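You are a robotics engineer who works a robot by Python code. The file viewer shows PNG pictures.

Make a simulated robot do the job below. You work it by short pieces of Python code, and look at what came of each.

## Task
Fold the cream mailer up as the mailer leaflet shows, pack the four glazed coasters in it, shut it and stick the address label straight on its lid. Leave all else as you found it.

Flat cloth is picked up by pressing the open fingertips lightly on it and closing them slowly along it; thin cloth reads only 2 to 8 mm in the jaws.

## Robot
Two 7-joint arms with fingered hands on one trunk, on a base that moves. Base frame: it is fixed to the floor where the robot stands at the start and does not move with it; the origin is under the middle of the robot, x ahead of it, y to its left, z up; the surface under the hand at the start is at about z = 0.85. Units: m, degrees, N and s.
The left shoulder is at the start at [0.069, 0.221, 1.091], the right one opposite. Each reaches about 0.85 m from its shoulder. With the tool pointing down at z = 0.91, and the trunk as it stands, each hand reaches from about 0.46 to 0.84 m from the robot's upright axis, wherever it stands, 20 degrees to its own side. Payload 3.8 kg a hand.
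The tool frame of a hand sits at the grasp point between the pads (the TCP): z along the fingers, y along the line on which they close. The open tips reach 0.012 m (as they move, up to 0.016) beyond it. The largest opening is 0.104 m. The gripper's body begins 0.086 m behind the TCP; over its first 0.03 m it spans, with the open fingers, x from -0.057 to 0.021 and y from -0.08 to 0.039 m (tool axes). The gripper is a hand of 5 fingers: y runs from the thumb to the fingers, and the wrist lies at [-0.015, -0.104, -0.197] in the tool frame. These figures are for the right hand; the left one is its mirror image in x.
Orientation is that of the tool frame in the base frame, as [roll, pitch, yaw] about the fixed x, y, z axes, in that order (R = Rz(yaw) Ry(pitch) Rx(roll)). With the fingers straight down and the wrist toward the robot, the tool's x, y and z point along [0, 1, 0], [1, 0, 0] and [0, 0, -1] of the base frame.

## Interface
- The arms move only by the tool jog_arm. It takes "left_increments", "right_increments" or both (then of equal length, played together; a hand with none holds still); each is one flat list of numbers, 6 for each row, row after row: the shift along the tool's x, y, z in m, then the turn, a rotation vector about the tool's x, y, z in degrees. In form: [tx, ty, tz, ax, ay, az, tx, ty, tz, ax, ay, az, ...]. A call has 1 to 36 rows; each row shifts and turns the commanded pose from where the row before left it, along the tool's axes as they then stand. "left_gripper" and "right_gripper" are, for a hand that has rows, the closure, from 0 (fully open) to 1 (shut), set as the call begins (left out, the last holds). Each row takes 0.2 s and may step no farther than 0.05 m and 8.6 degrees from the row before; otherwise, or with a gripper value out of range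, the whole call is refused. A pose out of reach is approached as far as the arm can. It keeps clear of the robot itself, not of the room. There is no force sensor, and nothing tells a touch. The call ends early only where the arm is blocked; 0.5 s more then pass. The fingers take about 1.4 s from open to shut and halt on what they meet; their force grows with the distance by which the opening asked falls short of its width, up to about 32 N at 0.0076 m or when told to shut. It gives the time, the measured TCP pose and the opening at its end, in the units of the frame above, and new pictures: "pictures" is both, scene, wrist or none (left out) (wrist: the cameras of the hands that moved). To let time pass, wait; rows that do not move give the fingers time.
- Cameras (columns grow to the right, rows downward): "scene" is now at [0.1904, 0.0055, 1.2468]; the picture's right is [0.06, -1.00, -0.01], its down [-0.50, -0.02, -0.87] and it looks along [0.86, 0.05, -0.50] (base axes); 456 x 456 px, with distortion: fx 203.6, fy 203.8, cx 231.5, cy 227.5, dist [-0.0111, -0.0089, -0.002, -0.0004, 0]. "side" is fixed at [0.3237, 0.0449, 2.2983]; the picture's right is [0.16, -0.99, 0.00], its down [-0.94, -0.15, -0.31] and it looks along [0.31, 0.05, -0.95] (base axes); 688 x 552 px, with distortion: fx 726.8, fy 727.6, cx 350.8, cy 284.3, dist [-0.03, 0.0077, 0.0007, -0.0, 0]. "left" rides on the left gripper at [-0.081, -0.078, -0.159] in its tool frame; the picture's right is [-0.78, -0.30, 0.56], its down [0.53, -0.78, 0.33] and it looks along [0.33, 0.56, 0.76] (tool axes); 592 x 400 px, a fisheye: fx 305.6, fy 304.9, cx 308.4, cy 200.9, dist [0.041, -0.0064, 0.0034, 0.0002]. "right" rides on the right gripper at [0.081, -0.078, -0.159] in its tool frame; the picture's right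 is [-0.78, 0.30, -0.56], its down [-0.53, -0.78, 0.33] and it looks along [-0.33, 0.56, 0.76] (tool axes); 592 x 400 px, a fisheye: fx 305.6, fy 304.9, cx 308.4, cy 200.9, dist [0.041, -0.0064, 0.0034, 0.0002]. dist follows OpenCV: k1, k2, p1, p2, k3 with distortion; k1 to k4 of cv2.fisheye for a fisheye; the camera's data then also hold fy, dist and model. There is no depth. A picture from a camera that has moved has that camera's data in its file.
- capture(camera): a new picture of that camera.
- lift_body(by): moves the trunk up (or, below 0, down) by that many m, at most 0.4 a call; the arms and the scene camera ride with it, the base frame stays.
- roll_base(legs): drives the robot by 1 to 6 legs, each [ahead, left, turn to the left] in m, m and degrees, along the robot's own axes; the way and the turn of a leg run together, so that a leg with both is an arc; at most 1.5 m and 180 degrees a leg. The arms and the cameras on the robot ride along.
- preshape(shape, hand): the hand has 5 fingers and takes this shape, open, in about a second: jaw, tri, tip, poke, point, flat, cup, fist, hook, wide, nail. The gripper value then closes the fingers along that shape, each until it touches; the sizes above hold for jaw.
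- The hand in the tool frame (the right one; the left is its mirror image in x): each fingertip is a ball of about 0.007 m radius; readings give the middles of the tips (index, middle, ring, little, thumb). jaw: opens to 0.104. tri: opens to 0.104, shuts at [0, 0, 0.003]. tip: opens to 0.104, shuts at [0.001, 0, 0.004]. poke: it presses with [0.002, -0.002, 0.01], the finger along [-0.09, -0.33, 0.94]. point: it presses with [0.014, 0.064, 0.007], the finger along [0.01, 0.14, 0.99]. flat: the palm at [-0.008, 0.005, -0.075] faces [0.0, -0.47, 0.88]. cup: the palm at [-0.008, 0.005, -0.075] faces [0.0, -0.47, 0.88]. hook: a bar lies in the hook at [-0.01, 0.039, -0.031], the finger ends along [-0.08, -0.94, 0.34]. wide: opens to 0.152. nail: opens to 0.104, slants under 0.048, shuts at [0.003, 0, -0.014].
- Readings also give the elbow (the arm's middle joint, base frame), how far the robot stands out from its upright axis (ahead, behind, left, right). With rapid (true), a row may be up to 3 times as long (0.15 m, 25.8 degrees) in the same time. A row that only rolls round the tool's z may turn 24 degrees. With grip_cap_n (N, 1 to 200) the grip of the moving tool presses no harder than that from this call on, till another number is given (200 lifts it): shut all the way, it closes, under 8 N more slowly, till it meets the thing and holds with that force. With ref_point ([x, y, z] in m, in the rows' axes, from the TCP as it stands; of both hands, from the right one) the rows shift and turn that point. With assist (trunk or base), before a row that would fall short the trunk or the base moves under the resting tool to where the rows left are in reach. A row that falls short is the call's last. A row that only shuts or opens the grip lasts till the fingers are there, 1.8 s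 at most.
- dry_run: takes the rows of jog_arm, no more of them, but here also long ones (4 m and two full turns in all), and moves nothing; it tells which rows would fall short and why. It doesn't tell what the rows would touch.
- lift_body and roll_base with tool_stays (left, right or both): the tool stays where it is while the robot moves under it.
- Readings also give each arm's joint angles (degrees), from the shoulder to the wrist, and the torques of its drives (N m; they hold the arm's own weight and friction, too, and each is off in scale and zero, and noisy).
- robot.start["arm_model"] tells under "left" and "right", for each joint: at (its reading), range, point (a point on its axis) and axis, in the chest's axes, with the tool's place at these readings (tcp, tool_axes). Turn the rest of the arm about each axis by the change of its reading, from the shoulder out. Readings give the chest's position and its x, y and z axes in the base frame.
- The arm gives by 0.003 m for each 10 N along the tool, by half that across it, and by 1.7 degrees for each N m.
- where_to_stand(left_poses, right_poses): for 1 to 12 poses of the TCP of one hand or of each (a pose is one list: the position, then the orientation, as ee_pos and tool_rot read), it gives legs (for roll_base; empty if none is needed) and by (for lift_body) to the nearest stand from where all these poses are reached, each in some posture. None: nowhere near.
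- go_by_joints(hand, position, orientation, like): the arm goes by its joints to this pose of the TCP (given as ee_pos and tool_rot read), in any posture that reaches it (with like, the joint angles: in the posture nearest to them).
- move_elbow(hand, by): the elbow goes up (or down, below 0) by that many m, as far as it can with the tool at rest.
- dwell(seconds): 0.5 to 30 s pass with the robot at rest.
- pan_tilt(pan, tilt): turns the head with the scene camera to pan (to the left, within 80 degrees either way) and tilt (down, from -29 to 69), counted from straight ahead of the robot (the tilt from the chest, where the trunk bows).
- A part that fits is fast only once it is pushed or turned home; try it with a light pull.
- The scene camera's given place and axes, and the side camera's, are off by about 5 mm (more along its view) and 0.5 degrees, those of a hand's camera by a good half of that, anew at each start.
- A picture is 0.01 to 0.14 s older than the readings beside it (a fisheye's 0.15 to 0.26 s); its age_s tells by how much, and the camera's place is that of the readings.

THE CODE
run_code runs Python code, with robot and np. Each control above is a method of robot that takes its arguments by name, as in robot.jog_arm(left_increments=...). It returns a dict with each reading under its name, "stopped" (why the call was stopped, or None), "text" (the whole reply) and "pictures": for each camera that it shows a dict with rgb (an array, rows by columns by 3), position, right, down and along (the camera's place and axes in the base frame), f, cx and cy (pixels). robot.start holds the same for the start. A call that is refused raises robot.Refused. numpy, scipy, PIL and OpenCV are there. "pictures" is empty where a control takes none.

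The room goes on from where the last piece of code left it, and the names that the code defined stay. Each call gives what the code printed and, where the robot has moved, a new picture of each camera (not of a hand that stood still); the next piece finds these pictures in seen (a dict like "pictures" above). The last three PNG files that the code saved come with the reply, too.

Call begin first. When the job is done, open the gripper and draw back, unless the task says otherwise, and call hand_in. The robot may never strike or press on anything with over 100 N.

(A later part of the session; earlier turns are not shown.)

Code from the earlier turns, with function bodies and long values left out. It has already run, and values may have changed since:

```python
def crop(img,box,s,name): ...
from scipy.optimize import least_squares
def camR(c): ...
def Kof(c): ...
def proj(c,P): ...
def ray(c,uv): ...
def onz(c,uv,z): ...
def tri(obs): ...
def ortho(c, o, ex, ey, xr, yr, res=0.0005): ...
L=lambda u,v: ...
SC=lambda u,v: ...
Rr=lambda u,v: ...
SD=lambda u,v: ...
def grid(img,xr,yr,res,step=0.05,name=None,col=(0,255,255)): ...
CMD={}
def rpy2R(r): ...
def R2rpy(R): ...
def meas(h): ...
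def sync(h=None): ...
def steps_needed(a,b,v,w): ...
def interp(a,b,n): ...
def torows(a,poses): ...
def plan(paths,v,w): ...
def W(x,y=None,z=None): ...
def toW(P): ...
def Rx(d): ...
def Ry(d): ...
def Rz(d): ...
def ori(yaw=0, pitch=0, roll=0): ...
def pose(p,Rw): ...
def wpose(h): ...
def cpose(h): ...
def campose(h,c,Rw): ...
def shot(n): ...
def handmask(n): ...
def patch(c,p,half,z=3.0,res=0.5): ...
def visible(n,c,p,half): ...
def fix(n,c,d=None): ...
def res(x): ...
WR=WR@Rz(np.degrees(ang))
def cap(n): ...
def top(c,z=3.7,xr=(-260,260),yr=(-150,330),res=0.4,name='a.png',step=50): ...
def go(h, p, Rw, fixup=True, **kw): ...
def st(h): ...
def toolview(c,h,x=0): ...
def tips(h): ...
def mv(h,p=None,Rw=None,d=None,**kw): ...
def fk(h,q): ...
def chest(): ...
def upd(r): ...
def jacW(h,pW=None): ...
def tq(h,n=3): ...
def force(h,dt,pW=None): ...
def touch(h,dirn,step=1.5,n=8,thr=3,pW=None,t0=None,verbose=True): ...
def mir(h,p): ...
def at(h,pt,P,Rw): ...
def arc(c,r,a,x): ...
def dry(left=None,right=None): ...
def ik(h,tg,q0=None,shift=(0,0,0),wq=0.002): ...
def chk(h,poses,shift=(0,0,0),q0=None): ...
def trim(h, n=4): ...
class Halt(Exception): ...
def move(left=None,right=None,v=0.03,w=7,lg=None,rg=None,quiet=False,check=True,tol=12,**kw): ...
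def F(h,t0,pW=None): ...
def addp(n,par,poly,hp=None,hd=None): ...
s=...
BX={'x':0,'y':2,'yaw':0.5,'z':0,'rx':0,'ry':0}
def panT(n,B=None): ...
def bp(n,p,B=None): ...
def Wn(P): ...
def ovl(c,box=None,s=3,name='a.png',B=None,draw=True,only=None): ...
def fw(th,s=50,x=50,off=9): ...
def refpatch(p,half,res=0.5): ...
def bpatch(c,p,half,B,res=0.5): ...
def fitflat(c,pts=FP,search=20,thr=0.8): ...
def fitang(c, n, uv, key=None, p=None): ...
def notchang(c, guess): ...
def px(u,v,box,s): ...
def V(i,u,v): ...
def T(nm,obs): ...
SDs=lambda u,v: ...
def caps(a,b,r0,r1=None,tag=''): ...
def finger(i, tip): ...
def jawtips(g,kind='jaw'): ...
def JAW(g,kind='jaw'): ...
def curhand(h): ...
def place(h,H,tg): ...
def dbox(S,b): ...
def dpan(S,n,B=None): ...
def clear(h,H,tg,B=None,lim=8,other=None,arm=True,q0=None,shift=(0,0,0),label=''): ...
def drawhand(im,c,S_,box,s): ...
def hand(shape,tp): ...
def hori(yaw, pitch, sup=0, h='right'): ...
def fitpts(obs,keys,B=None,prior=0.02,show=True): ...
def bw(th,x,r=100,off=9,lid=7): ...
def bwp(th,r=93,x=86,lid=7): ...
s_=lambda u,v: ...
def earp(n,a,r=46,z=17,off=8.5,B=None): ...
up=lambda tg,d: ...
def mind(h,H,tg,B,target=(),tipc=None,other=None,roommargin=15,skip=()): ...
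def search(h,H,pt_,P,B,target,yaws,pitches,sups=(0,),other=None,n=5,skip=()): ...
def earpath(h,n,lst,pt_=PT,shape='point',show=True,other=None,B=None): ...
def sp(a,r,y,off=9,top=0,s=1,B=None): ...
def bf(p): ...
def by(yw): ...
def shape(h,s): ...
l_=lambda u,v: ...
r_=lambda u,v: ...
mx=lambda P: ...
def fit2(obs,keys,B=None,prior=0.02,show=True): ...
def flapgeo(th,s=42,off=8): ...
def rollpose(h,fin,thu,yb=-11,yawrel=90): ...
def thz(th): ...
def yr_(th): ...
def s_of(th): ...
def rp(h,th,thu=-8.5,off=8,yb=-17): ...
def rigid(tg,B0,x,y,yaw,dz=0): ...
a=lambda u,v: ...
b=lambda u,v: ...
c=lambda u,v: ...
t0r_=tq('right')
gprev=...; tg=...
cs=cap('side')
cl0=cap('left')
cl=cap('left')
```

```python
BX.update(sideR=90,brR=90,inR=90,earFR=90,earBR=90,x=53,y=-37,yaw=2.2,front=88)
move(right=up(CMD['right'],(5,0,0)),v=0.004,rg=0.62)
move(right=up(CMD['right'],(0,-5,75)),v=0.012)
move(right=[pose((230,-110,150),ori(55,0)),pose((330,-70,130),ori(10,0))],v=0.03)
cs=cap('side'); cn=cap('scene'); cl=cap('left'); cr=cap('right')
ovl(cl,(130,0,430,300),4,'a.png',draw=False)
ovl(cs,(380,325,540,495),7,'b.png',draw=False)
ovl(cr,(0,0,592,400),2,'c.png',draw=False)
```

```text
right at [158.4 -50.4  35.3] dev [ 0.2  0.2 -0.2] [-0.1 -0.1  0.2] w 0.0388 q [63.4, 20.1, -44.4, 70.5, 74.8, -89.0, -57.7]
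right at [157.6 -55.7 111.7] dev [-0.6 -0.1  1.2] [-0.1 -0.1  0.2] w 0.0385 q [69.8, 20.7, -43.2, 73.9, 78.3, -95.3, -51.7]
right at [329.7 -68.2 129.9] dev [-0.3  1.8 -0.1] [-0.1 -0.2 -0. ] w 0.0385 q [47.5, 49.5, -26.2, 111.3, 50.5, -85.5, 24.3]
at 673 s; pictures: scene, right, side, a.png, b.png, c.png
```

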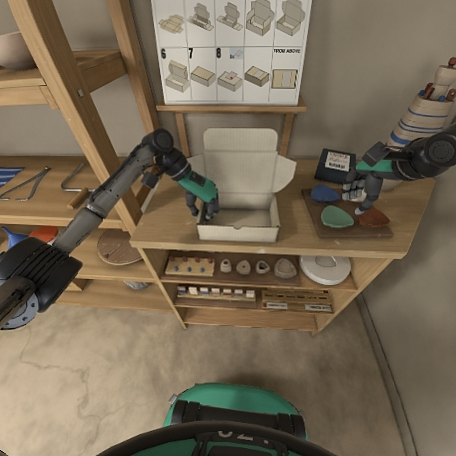

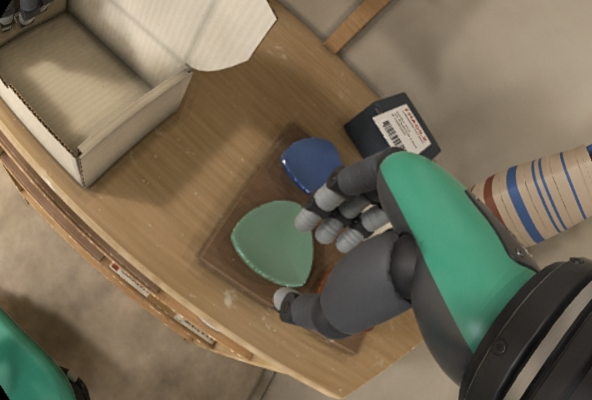

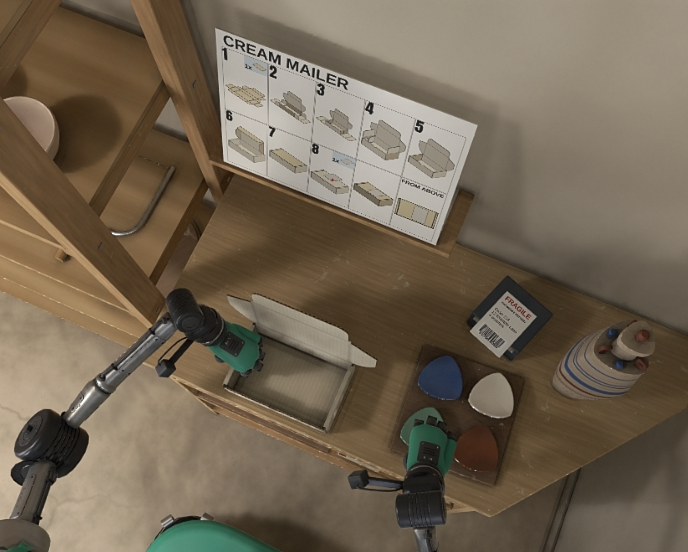

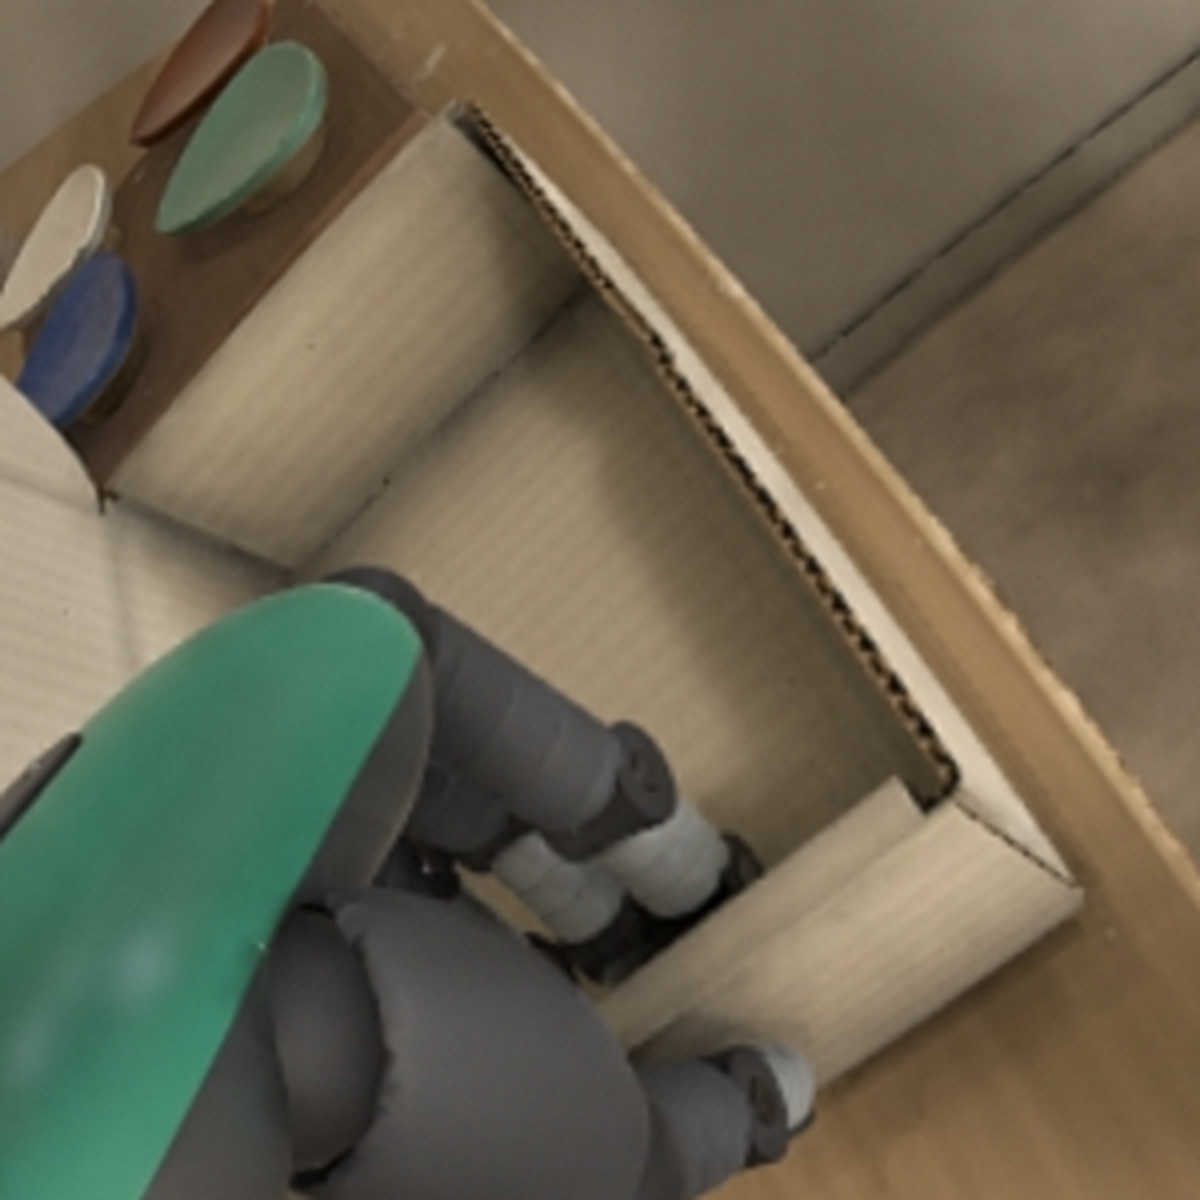

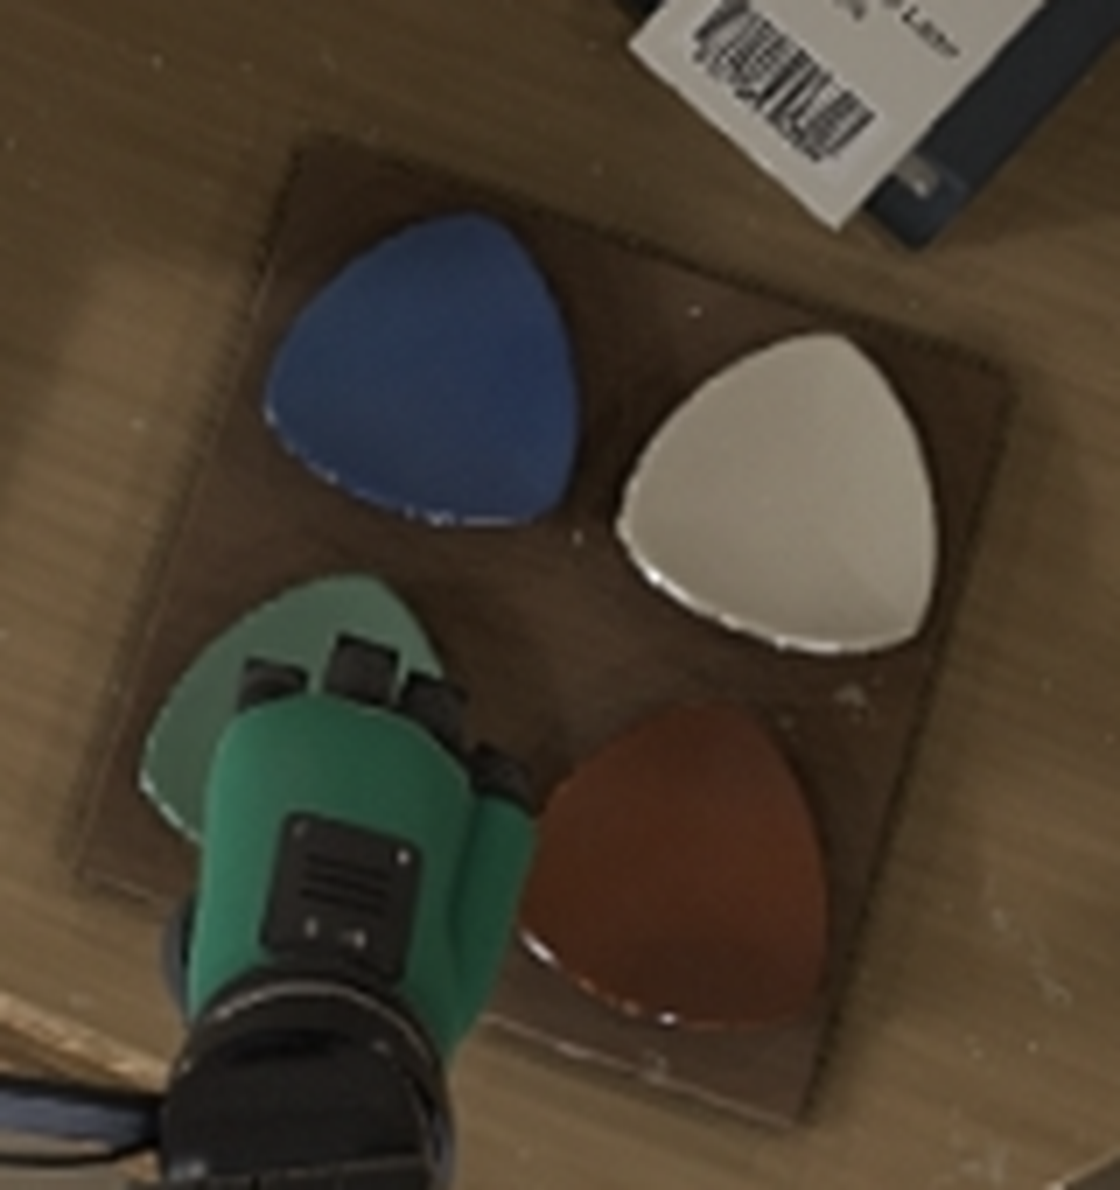

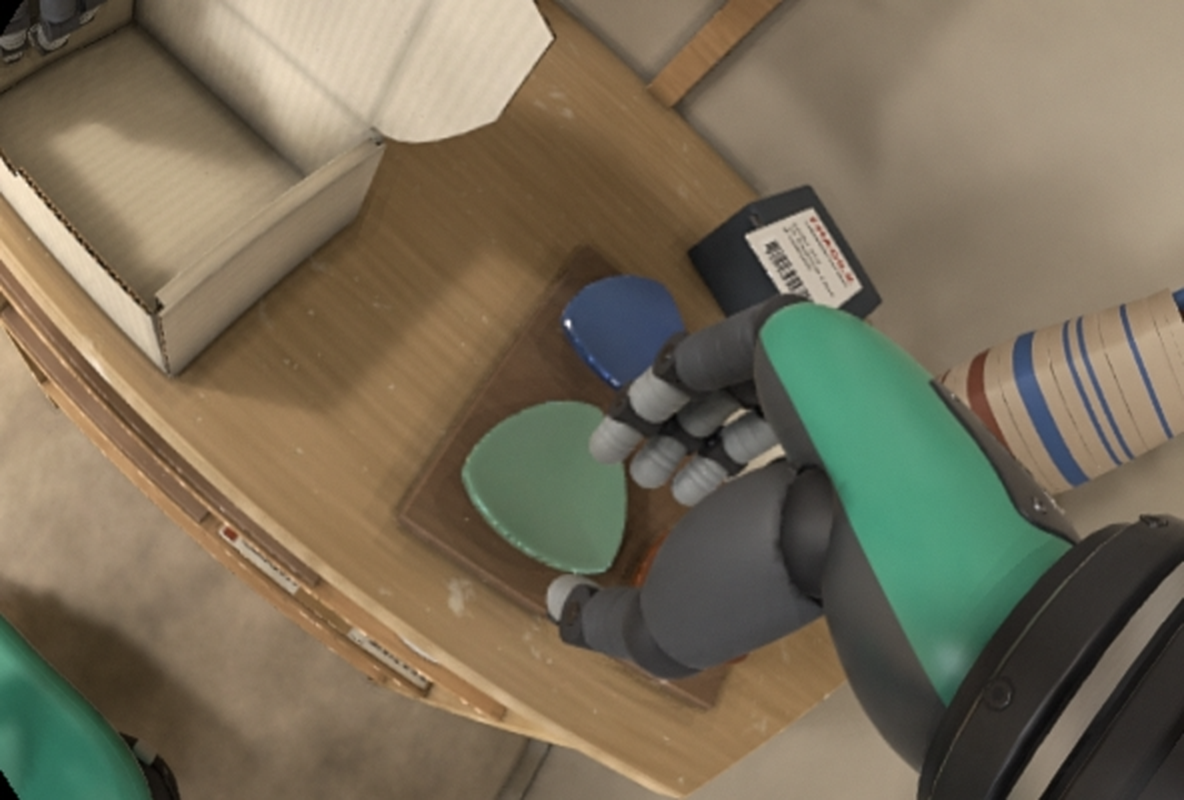

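```python
CV=[cr]
shape('right','tri')
for p,yw in [((470,-60,120),10),((455,40,130),25)]:
    tg=pose(p,ori(yw,0)); clear('right',JAW(0,'tri'),tg,BX,lim=25)
    move(right=tg,v=0.03); upd(robot.dwell(seconds=0.5)); CV.append(cap('right'))
print(np.round(jawtips(0,'tri'))); 
tp=(tips('right')-toW(meas('right')[0]))@(WR.T@meas('right')[1]); print(np.round(tp,1))
ovl(CV[1],(0,0,592,400),2,'a.png',draw=False); ovl(CV[2],(0,0,592,400),2,'b.png',draw=False)
```

```text
r [470, -60, 120] q[39, 60, -14, 98, 63, -76, 5] 
right at [469.1 -58.7 119.3] dev [-0.9  1.3 -0.7] [-0.1 -0.1  0.2] w 0.0962 q [39.4, 60.6, -15.0, 98.3, 63.5, -75.6, 4.9]
 r [455, 40, 130] q[66, 41, -25, 64, 62, -79, -23] 
right at [453.1  43.8 130.4] dev [-1.9  3.8  0.4] [ 0.2 -0.2  0.5] w 0.0962 q [66.5, 40.9, -26.6, 63.2, 62.7, -78.5, -23.9]
[[  6.  58.   3.]
 [-11.  60.   4.]
 [-25.  -6. -55.]
 [-37.  -8. -61.]
 [  0. -59.   2.]]
[[  7.8  58.9   2.6]
 [ -8.7  58.8   4.4]
 [-24.8  -7.1 -54.5]
 [-35.4  -8.4 -62. ]
 [  1.1 -58.6   0.9]]
at 681 s; pictures: scene, right, side, a.png, b.png
```

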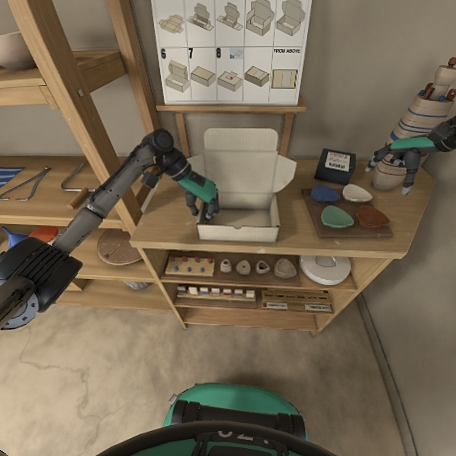

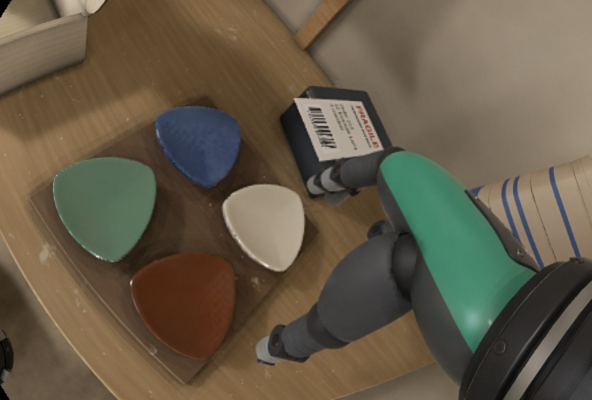

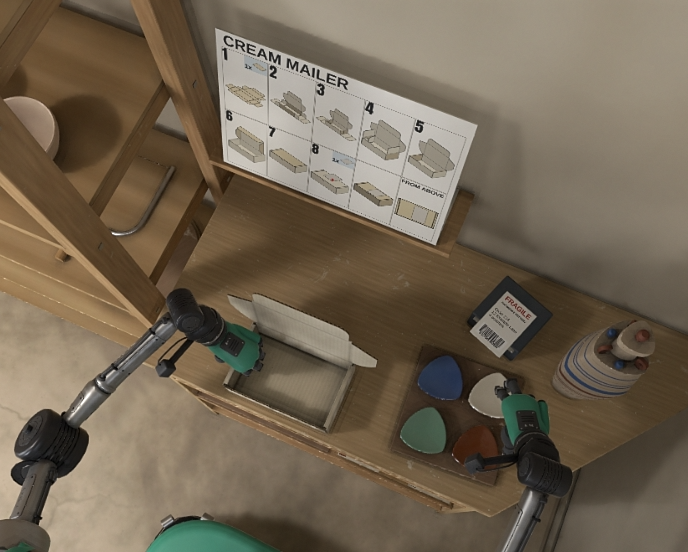

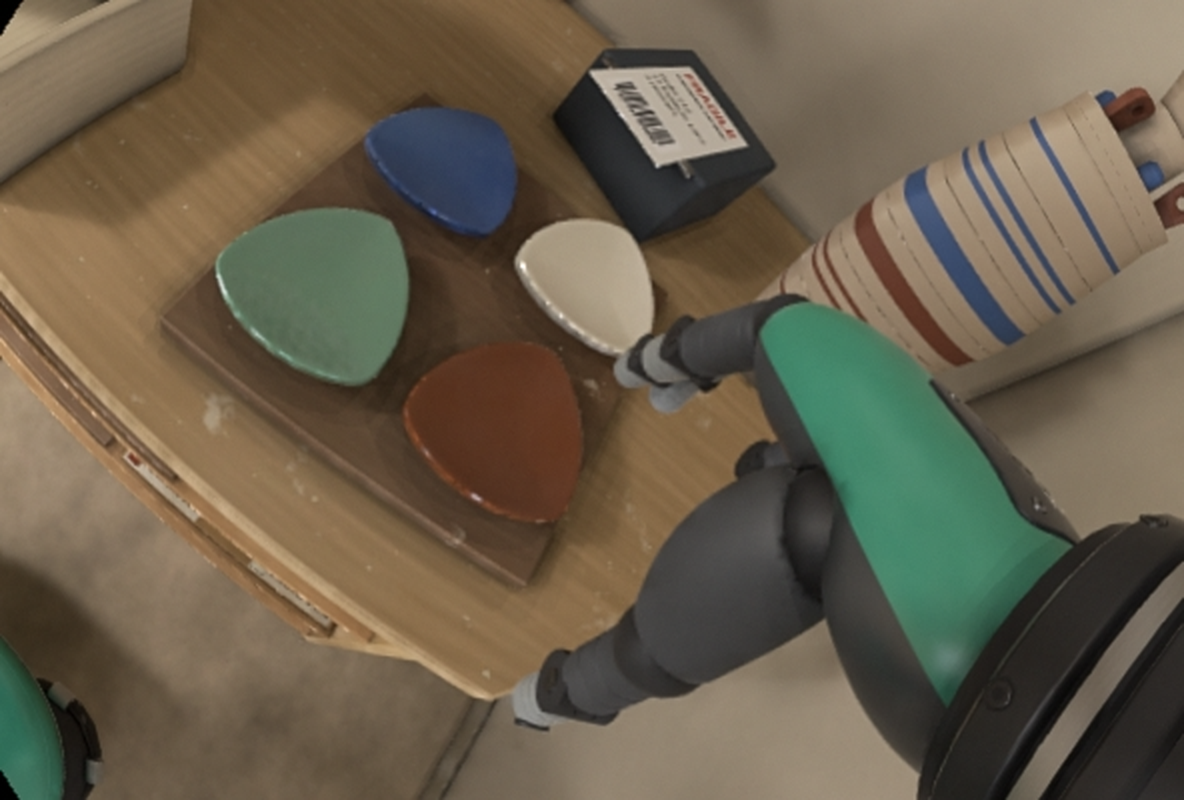

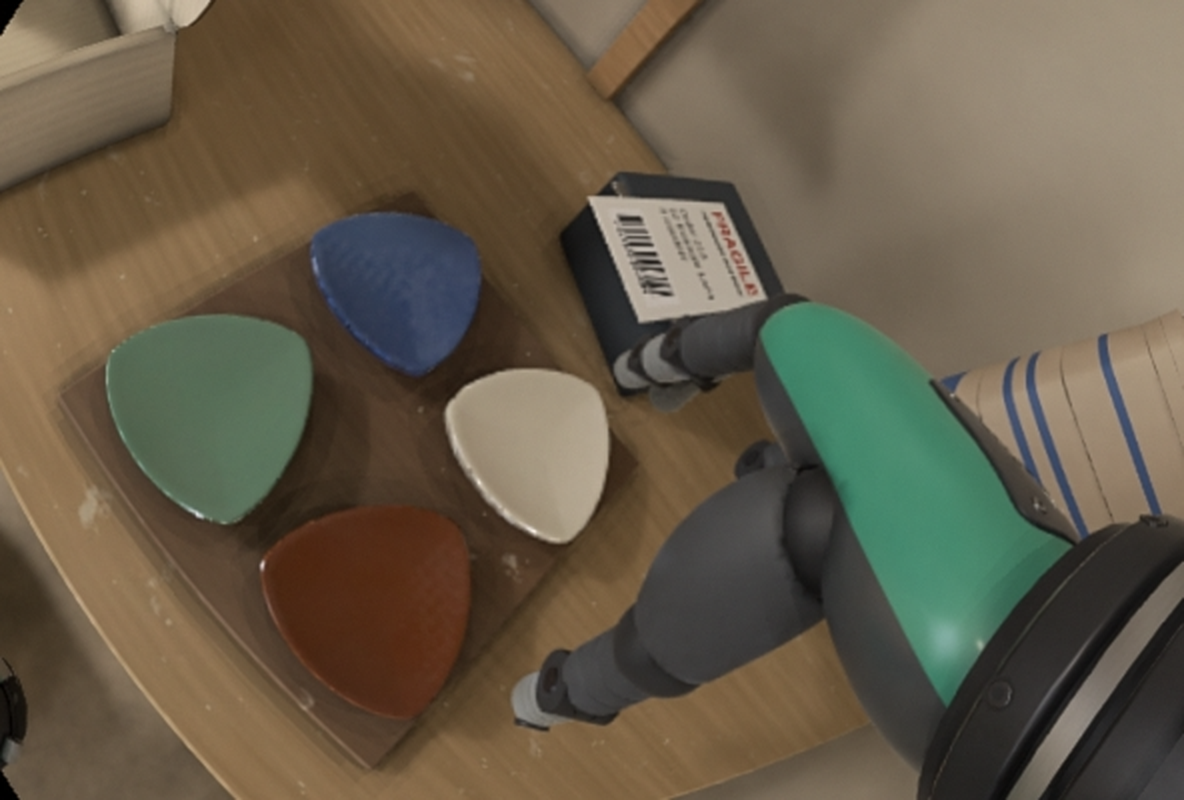

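```python
import cv2
from PIL import Image
move(right=pose((440,-90,150),ori(30,0)),v=0.03)
cs=cap('side'); cl=cap('left')
CO={'green':[338,-12],'red':[445,-2],'blue':[327,95],'white':[430,105]}
def contour(c,ctr,z=36,n=72):
    # radial colour-edge search in the picture
    img=cv2.cvtColor(c['rgb'],cv2.COLOR_RGB2LAB).astype(np.float32)
    a=np.linspace(0,2*np.pi,n,endpoint=False); rr=np.arange(20,64,0.25); out=[]
    for t in a:
        P=np.c_[ctr[0]+rr*np.cos(t),ctr[1]+rr*np.sin(t),np.full(len(rr),z)]
        uv=np.array(proj(c,np.array([W(p) for p in P])),np.float32).reshape(-1,2)
        v=cv2.remap(img,uv[:,0][None],uv[:,1][None],cv2.INTER_LINEAR)[0]
        out.append((uv,v))
    return out
def mask(c,name):
    L_=cv2.cvtColor(cv2.resize(c['rgb'],None,fx=4,fy=4,interpolation=cv2.INTER_CUBIC),cv2.COLOR_RGB2LAB).astype(float)
    l,a,b=L_[...,0],L_[...,1]-128,L_[...,2]-128
    return l,a,b
for c in [CV[1],CV[2],cs,cl]:
    l,a,b=mask(c,'')
    for k,v in list(CO.items())+[('tray',[385,48])]:
        u=np.ravel(proj(c,W((v[0],v[1],36 if k!='tray' else 14))))*4+1.5
        i,j=int(u[1]),int(u[0])
        if 0<=i<l.shape[0] and 0<=j<l.shape[1]: print(k,[int(x[i-6:i+6,j-6:j+6].mean()) for x in (l,a,b)],end='; ')
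    print()
```

```text
right at [441.3 -86.7 151.4] dev [1.3 3.3 1.4] [ 0.5 -0.1  0.4] w 0.0962 q [40.0, 62.0, -11.8, 100.3, 77.6, -80.0, -13.1]
green [118, -13, 10]; red [70, 14, 20]; blue [71, 3, -18]; white [170, 1, 14]; tray [76, 6, 15]; 
green [114, -13, 10]; red [58, 17, 22]; blue [81, 1, -14]; white [165, 0, 14]; tray [74, 6, 14]; 
green [91, -11, 7]; red [32, 1, 4]; blue [55, 2, -15]; white [134, 1, 10]; tray [57, 4, 11]; 
green [103, -10, 9]; red [67, 11, 17]; blue [66, 2, -12]; white [152, 1, 14]; tray [95, -5, 10];
at 685 s; pictures: scene, right, side
```

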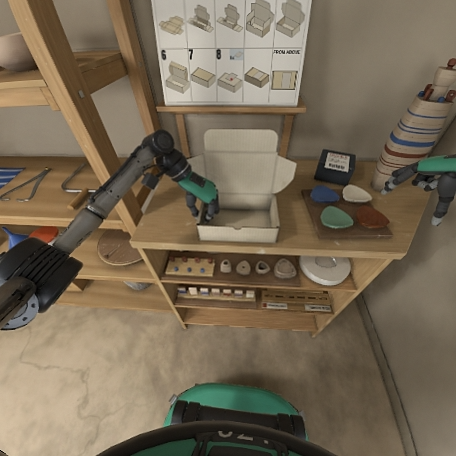

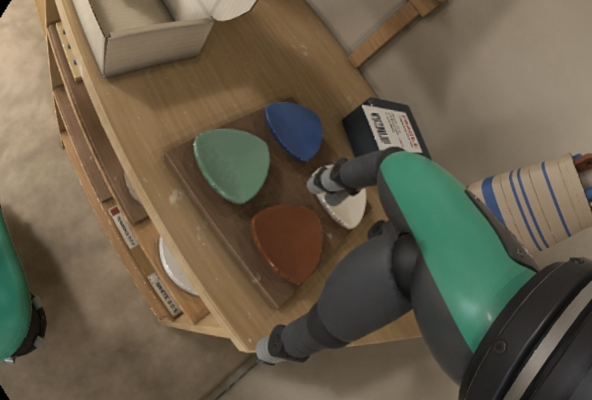

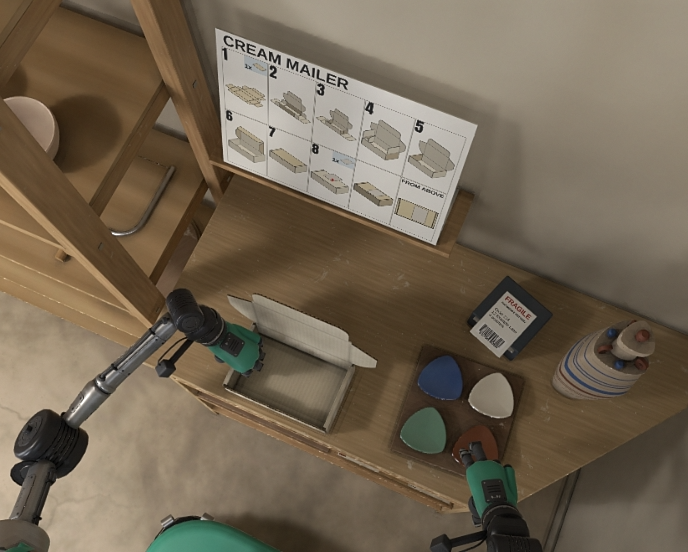

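```python
CV.append(cap('right'))
def cmask(c,k):
    l,a,b=mask(c,k)
    m={'green':a<-4,'blue':b<0,'white':(l>(118 if c is not cs else 95))&(a<4.5)&(a>-4),'red':(a>10.5)}[k]
    m=cv2.morphologyEx(m.astype(np.uint8),cv2.MORPH_OPEN,np.ones((5,5),np.uint8))
    n,lab=cv2.connectedComponents(m); u=np.ravel(proj(c,W((*CO[k],36))))*4+1.5
    id_=lab[int(u[1]),int(u[0])]
    if id_==0: return None
    cn_=max(cv2.findContours((lab==id_).astype(np.uint8),cv2.RETR_EXTERNAL,cv2.CHAIN_APPROX_NONE)[0],key=len)
    hull=cv2.convexHull(cn_); mm_=np.zeros(m.shape,np.uint8); cv2.fillConvexPoly(mm_,hull,1)
    cn_=cv2.findContours(mm_,cv2.RETR_EXTERNAL,cv2.CHAIN_APPROX_NONE)[0][0][:,0].astype(float)
    return (cn_[::max(1,len(cn_)//60)]-1.5)/4
views=[('c1',CV[1],['green','red','blue']),('c2',CV[2],['green','red','blue','white']),('c3',CV[3],['green','blue','red']),('s',cs,['green','blue','white']),('l',cl,['green'])]
DAT=[]
for vn,c,ks in views:
    for k in ks:
        uv=cmask(c,k)
        if uv is None: print(vn,k,'none'); continue
        P0_=np.array([toW(onz(c,u,0.85)) for u in uv]); P1_=np.array([toW(onz(c,u,0.85+0.05)) for u in uv])
        DAT.append((vn,k,P0_[:,:2],(P1_-P0_)[:,:2]/50,uv))
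PH=np.radians(np.arange(0,360,2.)); NN=np.c_[np.cos(PH),np.sin(PH)]
def sdc(P,ctr,rot,sh):
    d=PH-np.radians(rot); h=sh[0]+sh[1]*np.cos(3*d)+sh[2]*np.cos(6*d)+sh[3]*np.cos(9*d)
    return ((P-ctr)@NN.T-h).max(1)
KS=['green','red','blue','white']
def rsd(x):
    r=[]
    for vn,k,p0,dp,uv in DAT:
        i=KS.index(k); ctr=x[3*i:3*i+2]; rot=x[3*i+2]
        r.append(np.min([sdc(p0+dp*z,ctr,rot,x[12:16]) for z in np.linspace(x[16],x[17],4)],0)*(0.5 if vn in 'sl' else 1))
    return np.concatenate(r)
x0=np.r_[338,-12,90,445,-2,90,327,95,90,430,105,90,44,4,0,0,30,37.]
s=least_squares(rsd,x0,loss='soft_l1',f_scale=0.5); print(np.round(s.x,2)); 
i=0
for vn,k,p0,dp,uv in DAT: print(vn,k,np.round([s.fun[i:i+len(p0)].mean(),s.fun[i:i+len(p0)].std()],2),end='; '); i+=len(p0)
XC=s.x
move(left=CMD['left'],lg=0.68); upd(robot.dwell(seconds=0.6))
move(left=[up(CMD['left'],(0,0,50)),up(CMD['left'],(-25,-25,85))],v=0.012)
```

```text
Traceback (most recent call last):
  File "code122", line 33, in <module>
    s=least_squares(rsd,x0,loss='soft_l1',f_scale=0.5); print(np.round(s.x,2));
  File "code122", line 30, in rsd
    r.append(np.min([sdc(p0+dp*z,ctr,rot,x[12:16]) for z in np.linspace(x[16],x[17],4)],0)*(0.5 if vn in 'sl' else 1))
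                     ~~~^^^^^^^^^^^^^^^^^^^^^^^^^^
  File "code122", line 24, in sdc
    return ((P-ctr)@NN.T-h).max(1)
             ~^~~~
ValueError: operands could not be broadcast together with shapes (63,1,3) (2,)
at 687 s; pictures: none, as the robot has not moved
```

```python
DAT=[]
for vn,c,ks in views:
    for k in ks:
        uv=cmask(c,k)
        if uv is None: print(vn,k,'none'); continue
        P0_=np.array([np.ravel(toW(np.ravel(onz(c,u,0.85)))) for u in uv]); P1_=np.array([np.ravel(toW(np.ravel(onz(c,u,0.90)))) for u in uv])
        DAT.append((vn,k,P0_[:,:2],(P1_-P0_)[:,:2]/50,uv))
print(P0_[0],P1_[0])
s=least_squares(rsd,x0,loss='soft_l1',f_scale=0.5); print(np.round(s.x,2)); 
i=0
for vn,k,p0,dp,uv in DAT: print(vn,k,np.round([s.fun[i:i+len(p0)].mean(),s.fun[i:i+len(p0)].std()],2),end='; '); i+=len(p0)
XC=s.x
move(left=CMD['left'],lg=0.68); upd(robot.dwell(seconds=0.6))
move(left=[up(CMD['left'],(0,0,50)),up(CMD['left'],(-25,-25,85))],v=0.012)
def outline(ctr,rot,sh=None):
    sh=XC[12:16] if sh is None else sh
    d=PH-np.radians(rot); h=sh[0]+sh[1]*np.cos(3*d)+sh[2]*np.cos(6*d)+sh[3]*np.cos(9*d); dh=-3*sh[1]*np.sin(3*d)-6*sh[2]*np.sin(6*d)-9*sh[3]*np.sin(9*d)
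    return np.array(ctr)+h[:,None]*NN+dh[:,None]*np.c_[-NN[:,1],NN[:,0]]
def drawpts(c,Ps,box,s,name,col=(255,0,0)):
    im=cv2.resize(c['rgb'][box[1]:box[3],box[0]:box[2]],None,fx=s,fy=s,interpolation=cv2.INTER_CUBIC).copy()
    uv=np.array(proj(c,np.array([W(p) for p in Ps]))).reshape(-1,2)
    for u,v in uv:
        if np.isfinite(u): cv2.circle(im,(int((u-box[0]+.5)*s),int((v-box[1]+.5)*s)),1,col,-1)
    Image.fromarray(im).save(name)
Ps=np.vstack([np.c_[outline(XC[3*i:3*i+2],XC[3*i+2])[::2],np.full(90,z)] for i in range(4) for z in XC[16:18]])
drawpts(CV[1],Ps,(90,40,340,280),5,'a.png',(255,255,0)); drawpts(cl,Ps,(125,0,225,115),10,'b.png',(255,255,0))
```

```text
[477.4613 -25.4071   0.    ] [332.8632 -52.0769  50.    ]
[334.13 -17.76  96.26 437.82  -7.42  95.8  323.36  89.76  95.42 426.73 101.05  95.53  43.97   4.62   0.03   0.01  32.02  36.95]
c1 green [-0.1   0.35]; c1 red [-0.19  0.29]; c1 blue [0.07 0.34]; c2 green [0.25 0.66]; c2 red [0.15 0.34]; c2 blue [0.17 0.95]; c2 white [0.01 0.35]; c3 green [-0.08  0.38]; c3 blue [0.15 0.65]; c3 red [-0.28  0.43]; s green [-0.05  0.4 ]; s blue [0.32 0.38]; s white [-0.07  0.57]; l green [-0.3   0.75]; left at [-50.2 -58.2  37.5] dev [ 0.6 -1.1 -0.6] [ 0.1 -0.4 -0.3] w 0.0326 q [58.6, 26.8, -37.3, 75.2, 74.9, -93.6, -61.6]
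left at [-76.3 -81.5 121.5] dev [-0.5  0.6 -1.6] [-0.  -0.5 -0.4] w 0.0326 q [61.8, 31.5, -32.3, 84.4, 80.2, -102.8, -54.6]
at 695 s; pictures: scene, left, side, a.png, b.png
```

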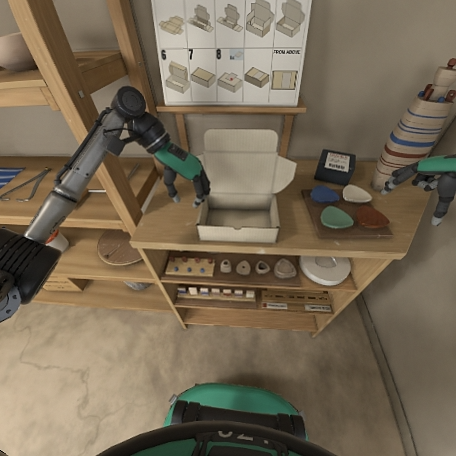

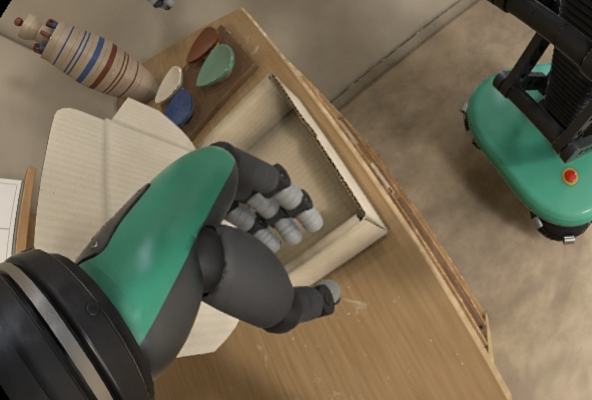

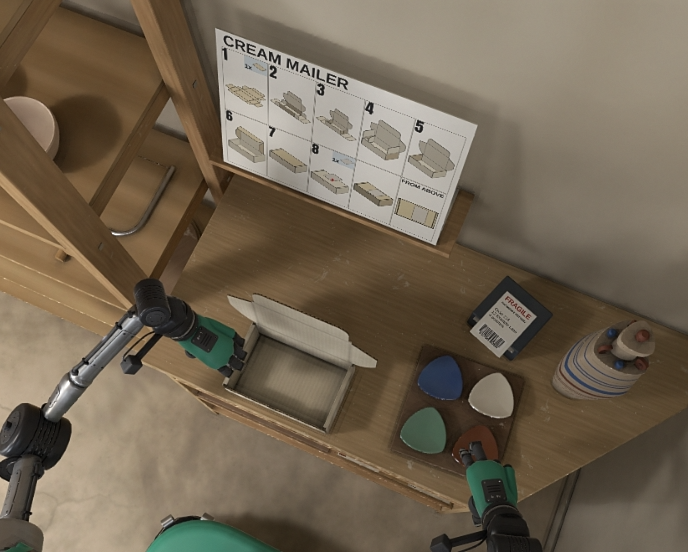

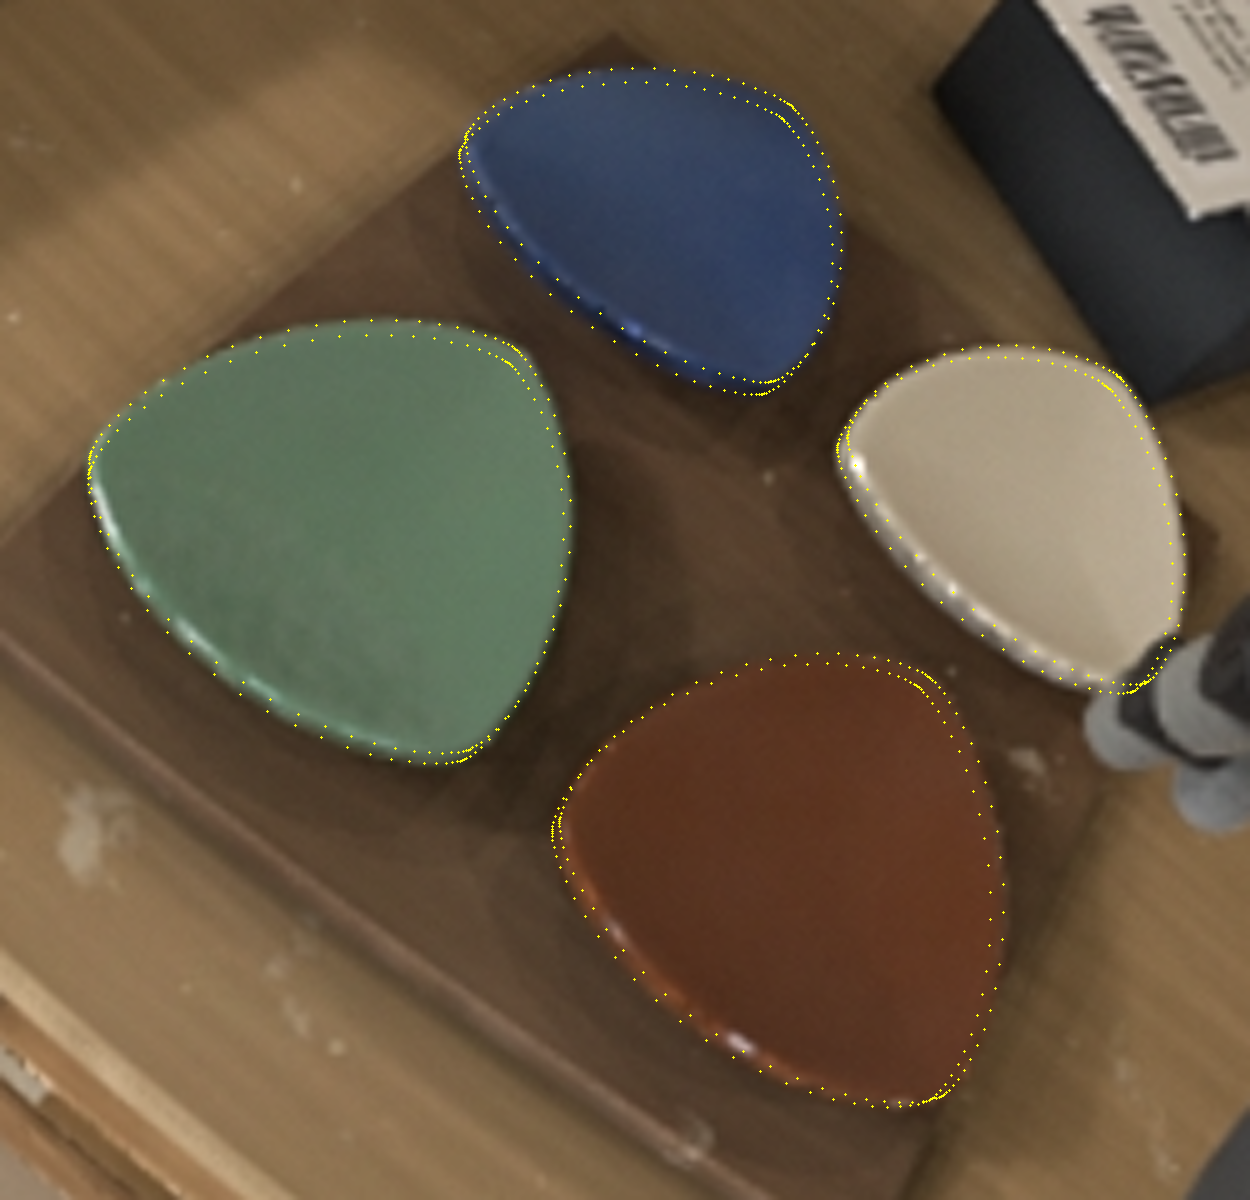

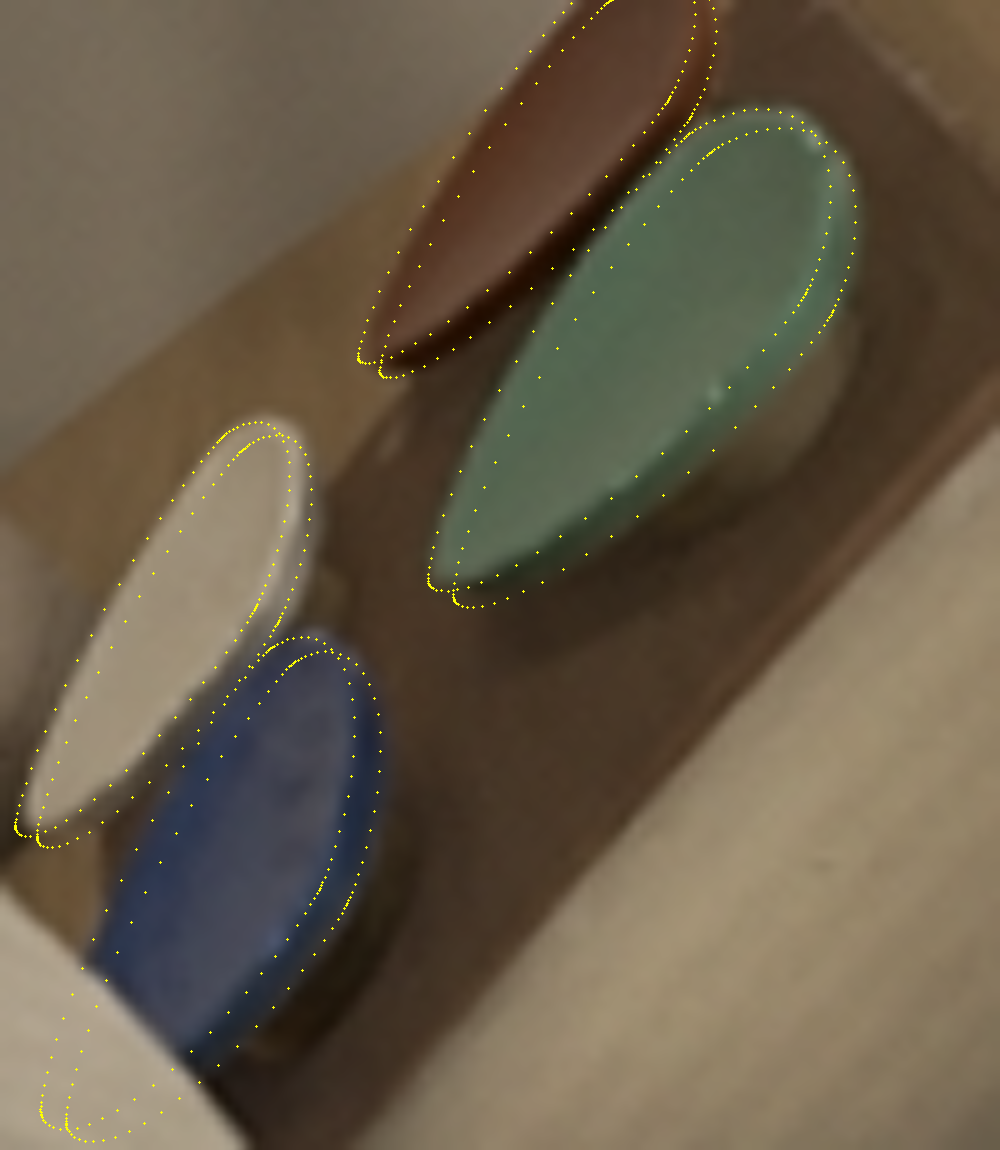

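```python
CP={k:(XC[3*i:3*i+2].copy(),float(XC[3*i+2])) for i,k in enumerate(KS)}
H0=JAW(0.08,'tri'); S_=place('right',H0,pose((0,0,0),ori(0,0)))
print(type(S_), type(S_[0]), np.shape(S_[0]), np.shape(S_[1]) if len(S_)>1 else None, len(S_))
print([x[:3] if hasattr(x,'__len__') else x for x in S_[:3]])
```

```text
<class 'tuple'> <class 'numpy.ndarray'> (133, 4) (133,) 2
[array([[-9.    , 25.    , 74.    , 10.    ],
       [-8.7792, 28.6446, 68.8945,  9.9286],
       [-8.5583, 32.2891, 63.7889,  9.8571]]), ['i', 'i', 'i']]
at 695 s; pictures: none, as the robot has not moved
```

```python
LAB=np.array([(336,188),(409,166),(445,274),(372,297)],float)
def sdpoly(P,poly):
    e=np.roll(poly,-1,0)-poly; n=np.c_[e[:,1],-e[:,0]]; n/=np.linalg.norm(n,axis=1)[:,None]
    return ((P[:,None,:]-poly[None])*n[None]).sum(2).max(1)
def dprism(S,d2,z0,z1):
    dz=np.maximum(z0-S[:,2],S[:,2]-z1); return np.where((d2>0)&(dz>0),np.hypot(d2,dz),np.maximum(d2,dz))-S[:,3]
def cgrasp(k,j,dz=0):
    ctr,rot=CP[k]; yaw=rot-90+60*j; d=np.array([np.cos(np.radians(yaw+90)),np.sin(np.radians(yaw+90))])
    off=(4.62-1.5) if j%2==0 else -4.62
    p=np.r_[ctr+off*d,34.5+2.3+dz]
    return pose(p,ori(yaw,1.5)),yaw
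for k in KS:
    for j in [-1,0,1,2]:
        tg,yaw=cgrasp(k,j); S,tag=place('right',H0,tg)
        out=[]
        for k2 in KS:
            d=dprism(S,sdc(S[:,:2],CP[k2][0],CP[k2][1],XC[12:16]),31,38); 
            if d.min()<12: out.append(f'{k2}/{tag[d.argmin()]} {d.min():.1f}')
        d=dprism(S,sdpoly(S[:,:2],LAB),60,77); out.append(f'label/{tag[d.argmin()]} {d.min():.0f}')
        print(k,round(yaw),out,end=' '); clear('right',H0,tg,BX,lim=-50)
for yw in [50,66,75,90]:
    for yb in [0,5]:
        P=bf((0,yb,0)); P[2]=10
        clear('right',H0,pose(P,ori(by(yw),1.5)),BX,lim=22)
```

```text
green -54 ['green/t 2.3', 'red/m 8.2', 'label/i 145']  r [330, -20, 37] q[50, 26, -38, 91, 5, -106, 76] 
green 6 ['green/i 2.0', 'blue/m 0.9', 'label/m 126']  r [334, -15, 37] q[41, 40, -27, 97, 37, -74, 20] 
green 66 ['green/t 2.3', 'red/t 3.9', 'label/l 149']  r [338, -20, 37] q[54, 37, -27, 71, 78, -83, -56] 
green 126 ['green/i 2.0', 'label/wrist 118']  r [332, -20, 37] IK FAIL 5 2 q[85, 13, -43, 11, 75, -109, -128] 
red -54 ['green/t 4.1', 'red/t 2.3', 'label/i 105']  r [434, -10, 37] q[48, 35, -31, 88, 11, -97, 69] 
red 6 ['red/i 2.0', 'white/m 1.9', 'label/m 86']  r [438, -4, 37] q[41, 48, -22, 88, 49, -67, 8] 
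red 66 ['red/t 2.3', 'label/l 109']  r [442, -9, 37] q[60, 38, -23, 52, 79, -88, -72] 
red 126 ['green/m -4.6', 'red/i 2.0', 'label/wrist 101']  r [435, -9, 37] IK FAIL 19 8 q[87, 23, -55, 11, 83, -107, -136] 
blue -55 ['blue/t 2.3', 'white/m 7.1', 'label/i 46']  r [320, 87, 37] q[70, 13, -46, 50, 9, -89, 76] 
blue 5 ['green/t 0.2', 'blue/i 2.0', 'label/m 26']  r [323, 93, 37] q[61, 25, -35, 64, 36, -66, 11] 
blue 65 ['blue/t 2.3', 'white/t 4.9', 'label/l 49']  r [328, 88, 37] IK FAIL 6 3 q[84, 14, -33, 11, 73, -75, -80] 
blue 125 ['blue/i 2.0', 'label/t 50']  r [321, 88, 37] IK FAIL 44 19 q[88, 12, -62, 11, 91, -91, -127] 
white -54 ['blue/t 3.3', 'white/t 2.3', 'label/i 42']  r [423, 98, 37] q[71, 20, -43, 46, 12, -81, 67] 
white 6 ['red/t 1.2', 'white/i 2.0', 'label/i -1']  r [426, 104, 37] q[65, 30, -32, 50, 46, -61, -5] 
white 66 ['white/t 2.3', 'label/r 20']  r [431, 99, 37] IK FAIL 21 9 q[84, 23, -36, 11, 78, -73, -87] 
white 126 ['blue/m -5.0', 'white/i 2.0', 'label/l 24']  r [424, 99, 37] IK FAIL 56 24 q[88, 20, -60, 11, 87, -91, -135] 
 r [53, -37, 10] q[54, 13, -46, 81, 47, -69, -10] TABLE/t -3; floor/t -5; front/t 20; back/m 10; lid/palm 15
 r [53, -32, 10] q[54, 13, -46, 80, 48, -68, -10] TABLE/t -3; floor/t -5; back/m 5; lid/palm 10
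 r [53, -37, 10] q[57, 11, -45, 73, 60, -71, -31] TABLE/t -3; floor/t -5; back/l 18; lid/palm 13
 r [53, -32, 10] q[58, 11, -45, 71, 60, -71, -32] TABLE/t -3; floor/t -5; back/l 13; lid/palm 8
 r [53, -37, 10] q[59, 10, -44, 67, 65, -74, -43] TABLE/t -3; floor/t -5; back/l 18; lid/palm 13
 r [53, -32, 10] q[60, 9, -44, 66, 65, -74, -44] TABLE/t -3; floor/t -5; back/l 13; lid/palm 8
 r [53, -37, 10] q[63, 5, -42, 56, 71, -81, -62] TABLE/t -3; floor/t -5; back/l 20; lid/wrist 13; tuck/wrist 14; wingR/wrist 12
 r [53, -32, 10] q[64, 4, -42, 53, 70, -81, -63] TABLE/t -3; floor/t -5; back/l 15; lid/wrist 8; tuck/wrist 9; wingR/wrist 7
at 695 s; pictures: none, as the robot has not moved
```

```python
def tooltips(h): return np.round((tips(h)-toW(meas(h)[0]))@(WR.T@meas(h)[1]),1)
tgR,yw=cgrasp('red',1,1.5)
move(right=[up(tgR,(0,0,70)),up(tgR,(0,0,22))],v=0.02,rg=0.04,grip_cap_n=7); trim('right')
print(tooltips('right').tolist()); print(np.round(tips('right'),1).tolist())
cr=cap('right')
Ps=np.vstack([np.c_[outline(*CP[k])[::2],np.full(90,z)] for k in KS for z in XC[16:18]])
drawpts(cr,Ps,(150,100,450,400),4,'a.png',(255,255,0))
```

```text
right at [441.5 -10.2  60. ] dev [-0.6 -0.9 -0.3] [0.3 0.1 0.4] w 0.0991 q [62.7, 39.9, -25.6, 52.9, 81.0, -89.4, -70.0]
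right trim [-0.2 -0.1  0.4] [0.2 0.  0.4]
[[7.7, 55.2, 4.5], [-9.5, 57.1, 3.9], [-24.8, -7.1, -54.5], [-35.4, -8.4, -62.0], [0.1, -57.3, 1.7]]
[[388.4, 7.8, 57.1], [393.8, 24.2, 57.7], [460.0, 11.3, 114.4], [465.7, 20.4, 121.9], [494.1, -31.7, 57.1]]
at 703 s; pictures: scene, right, side, a.png
```

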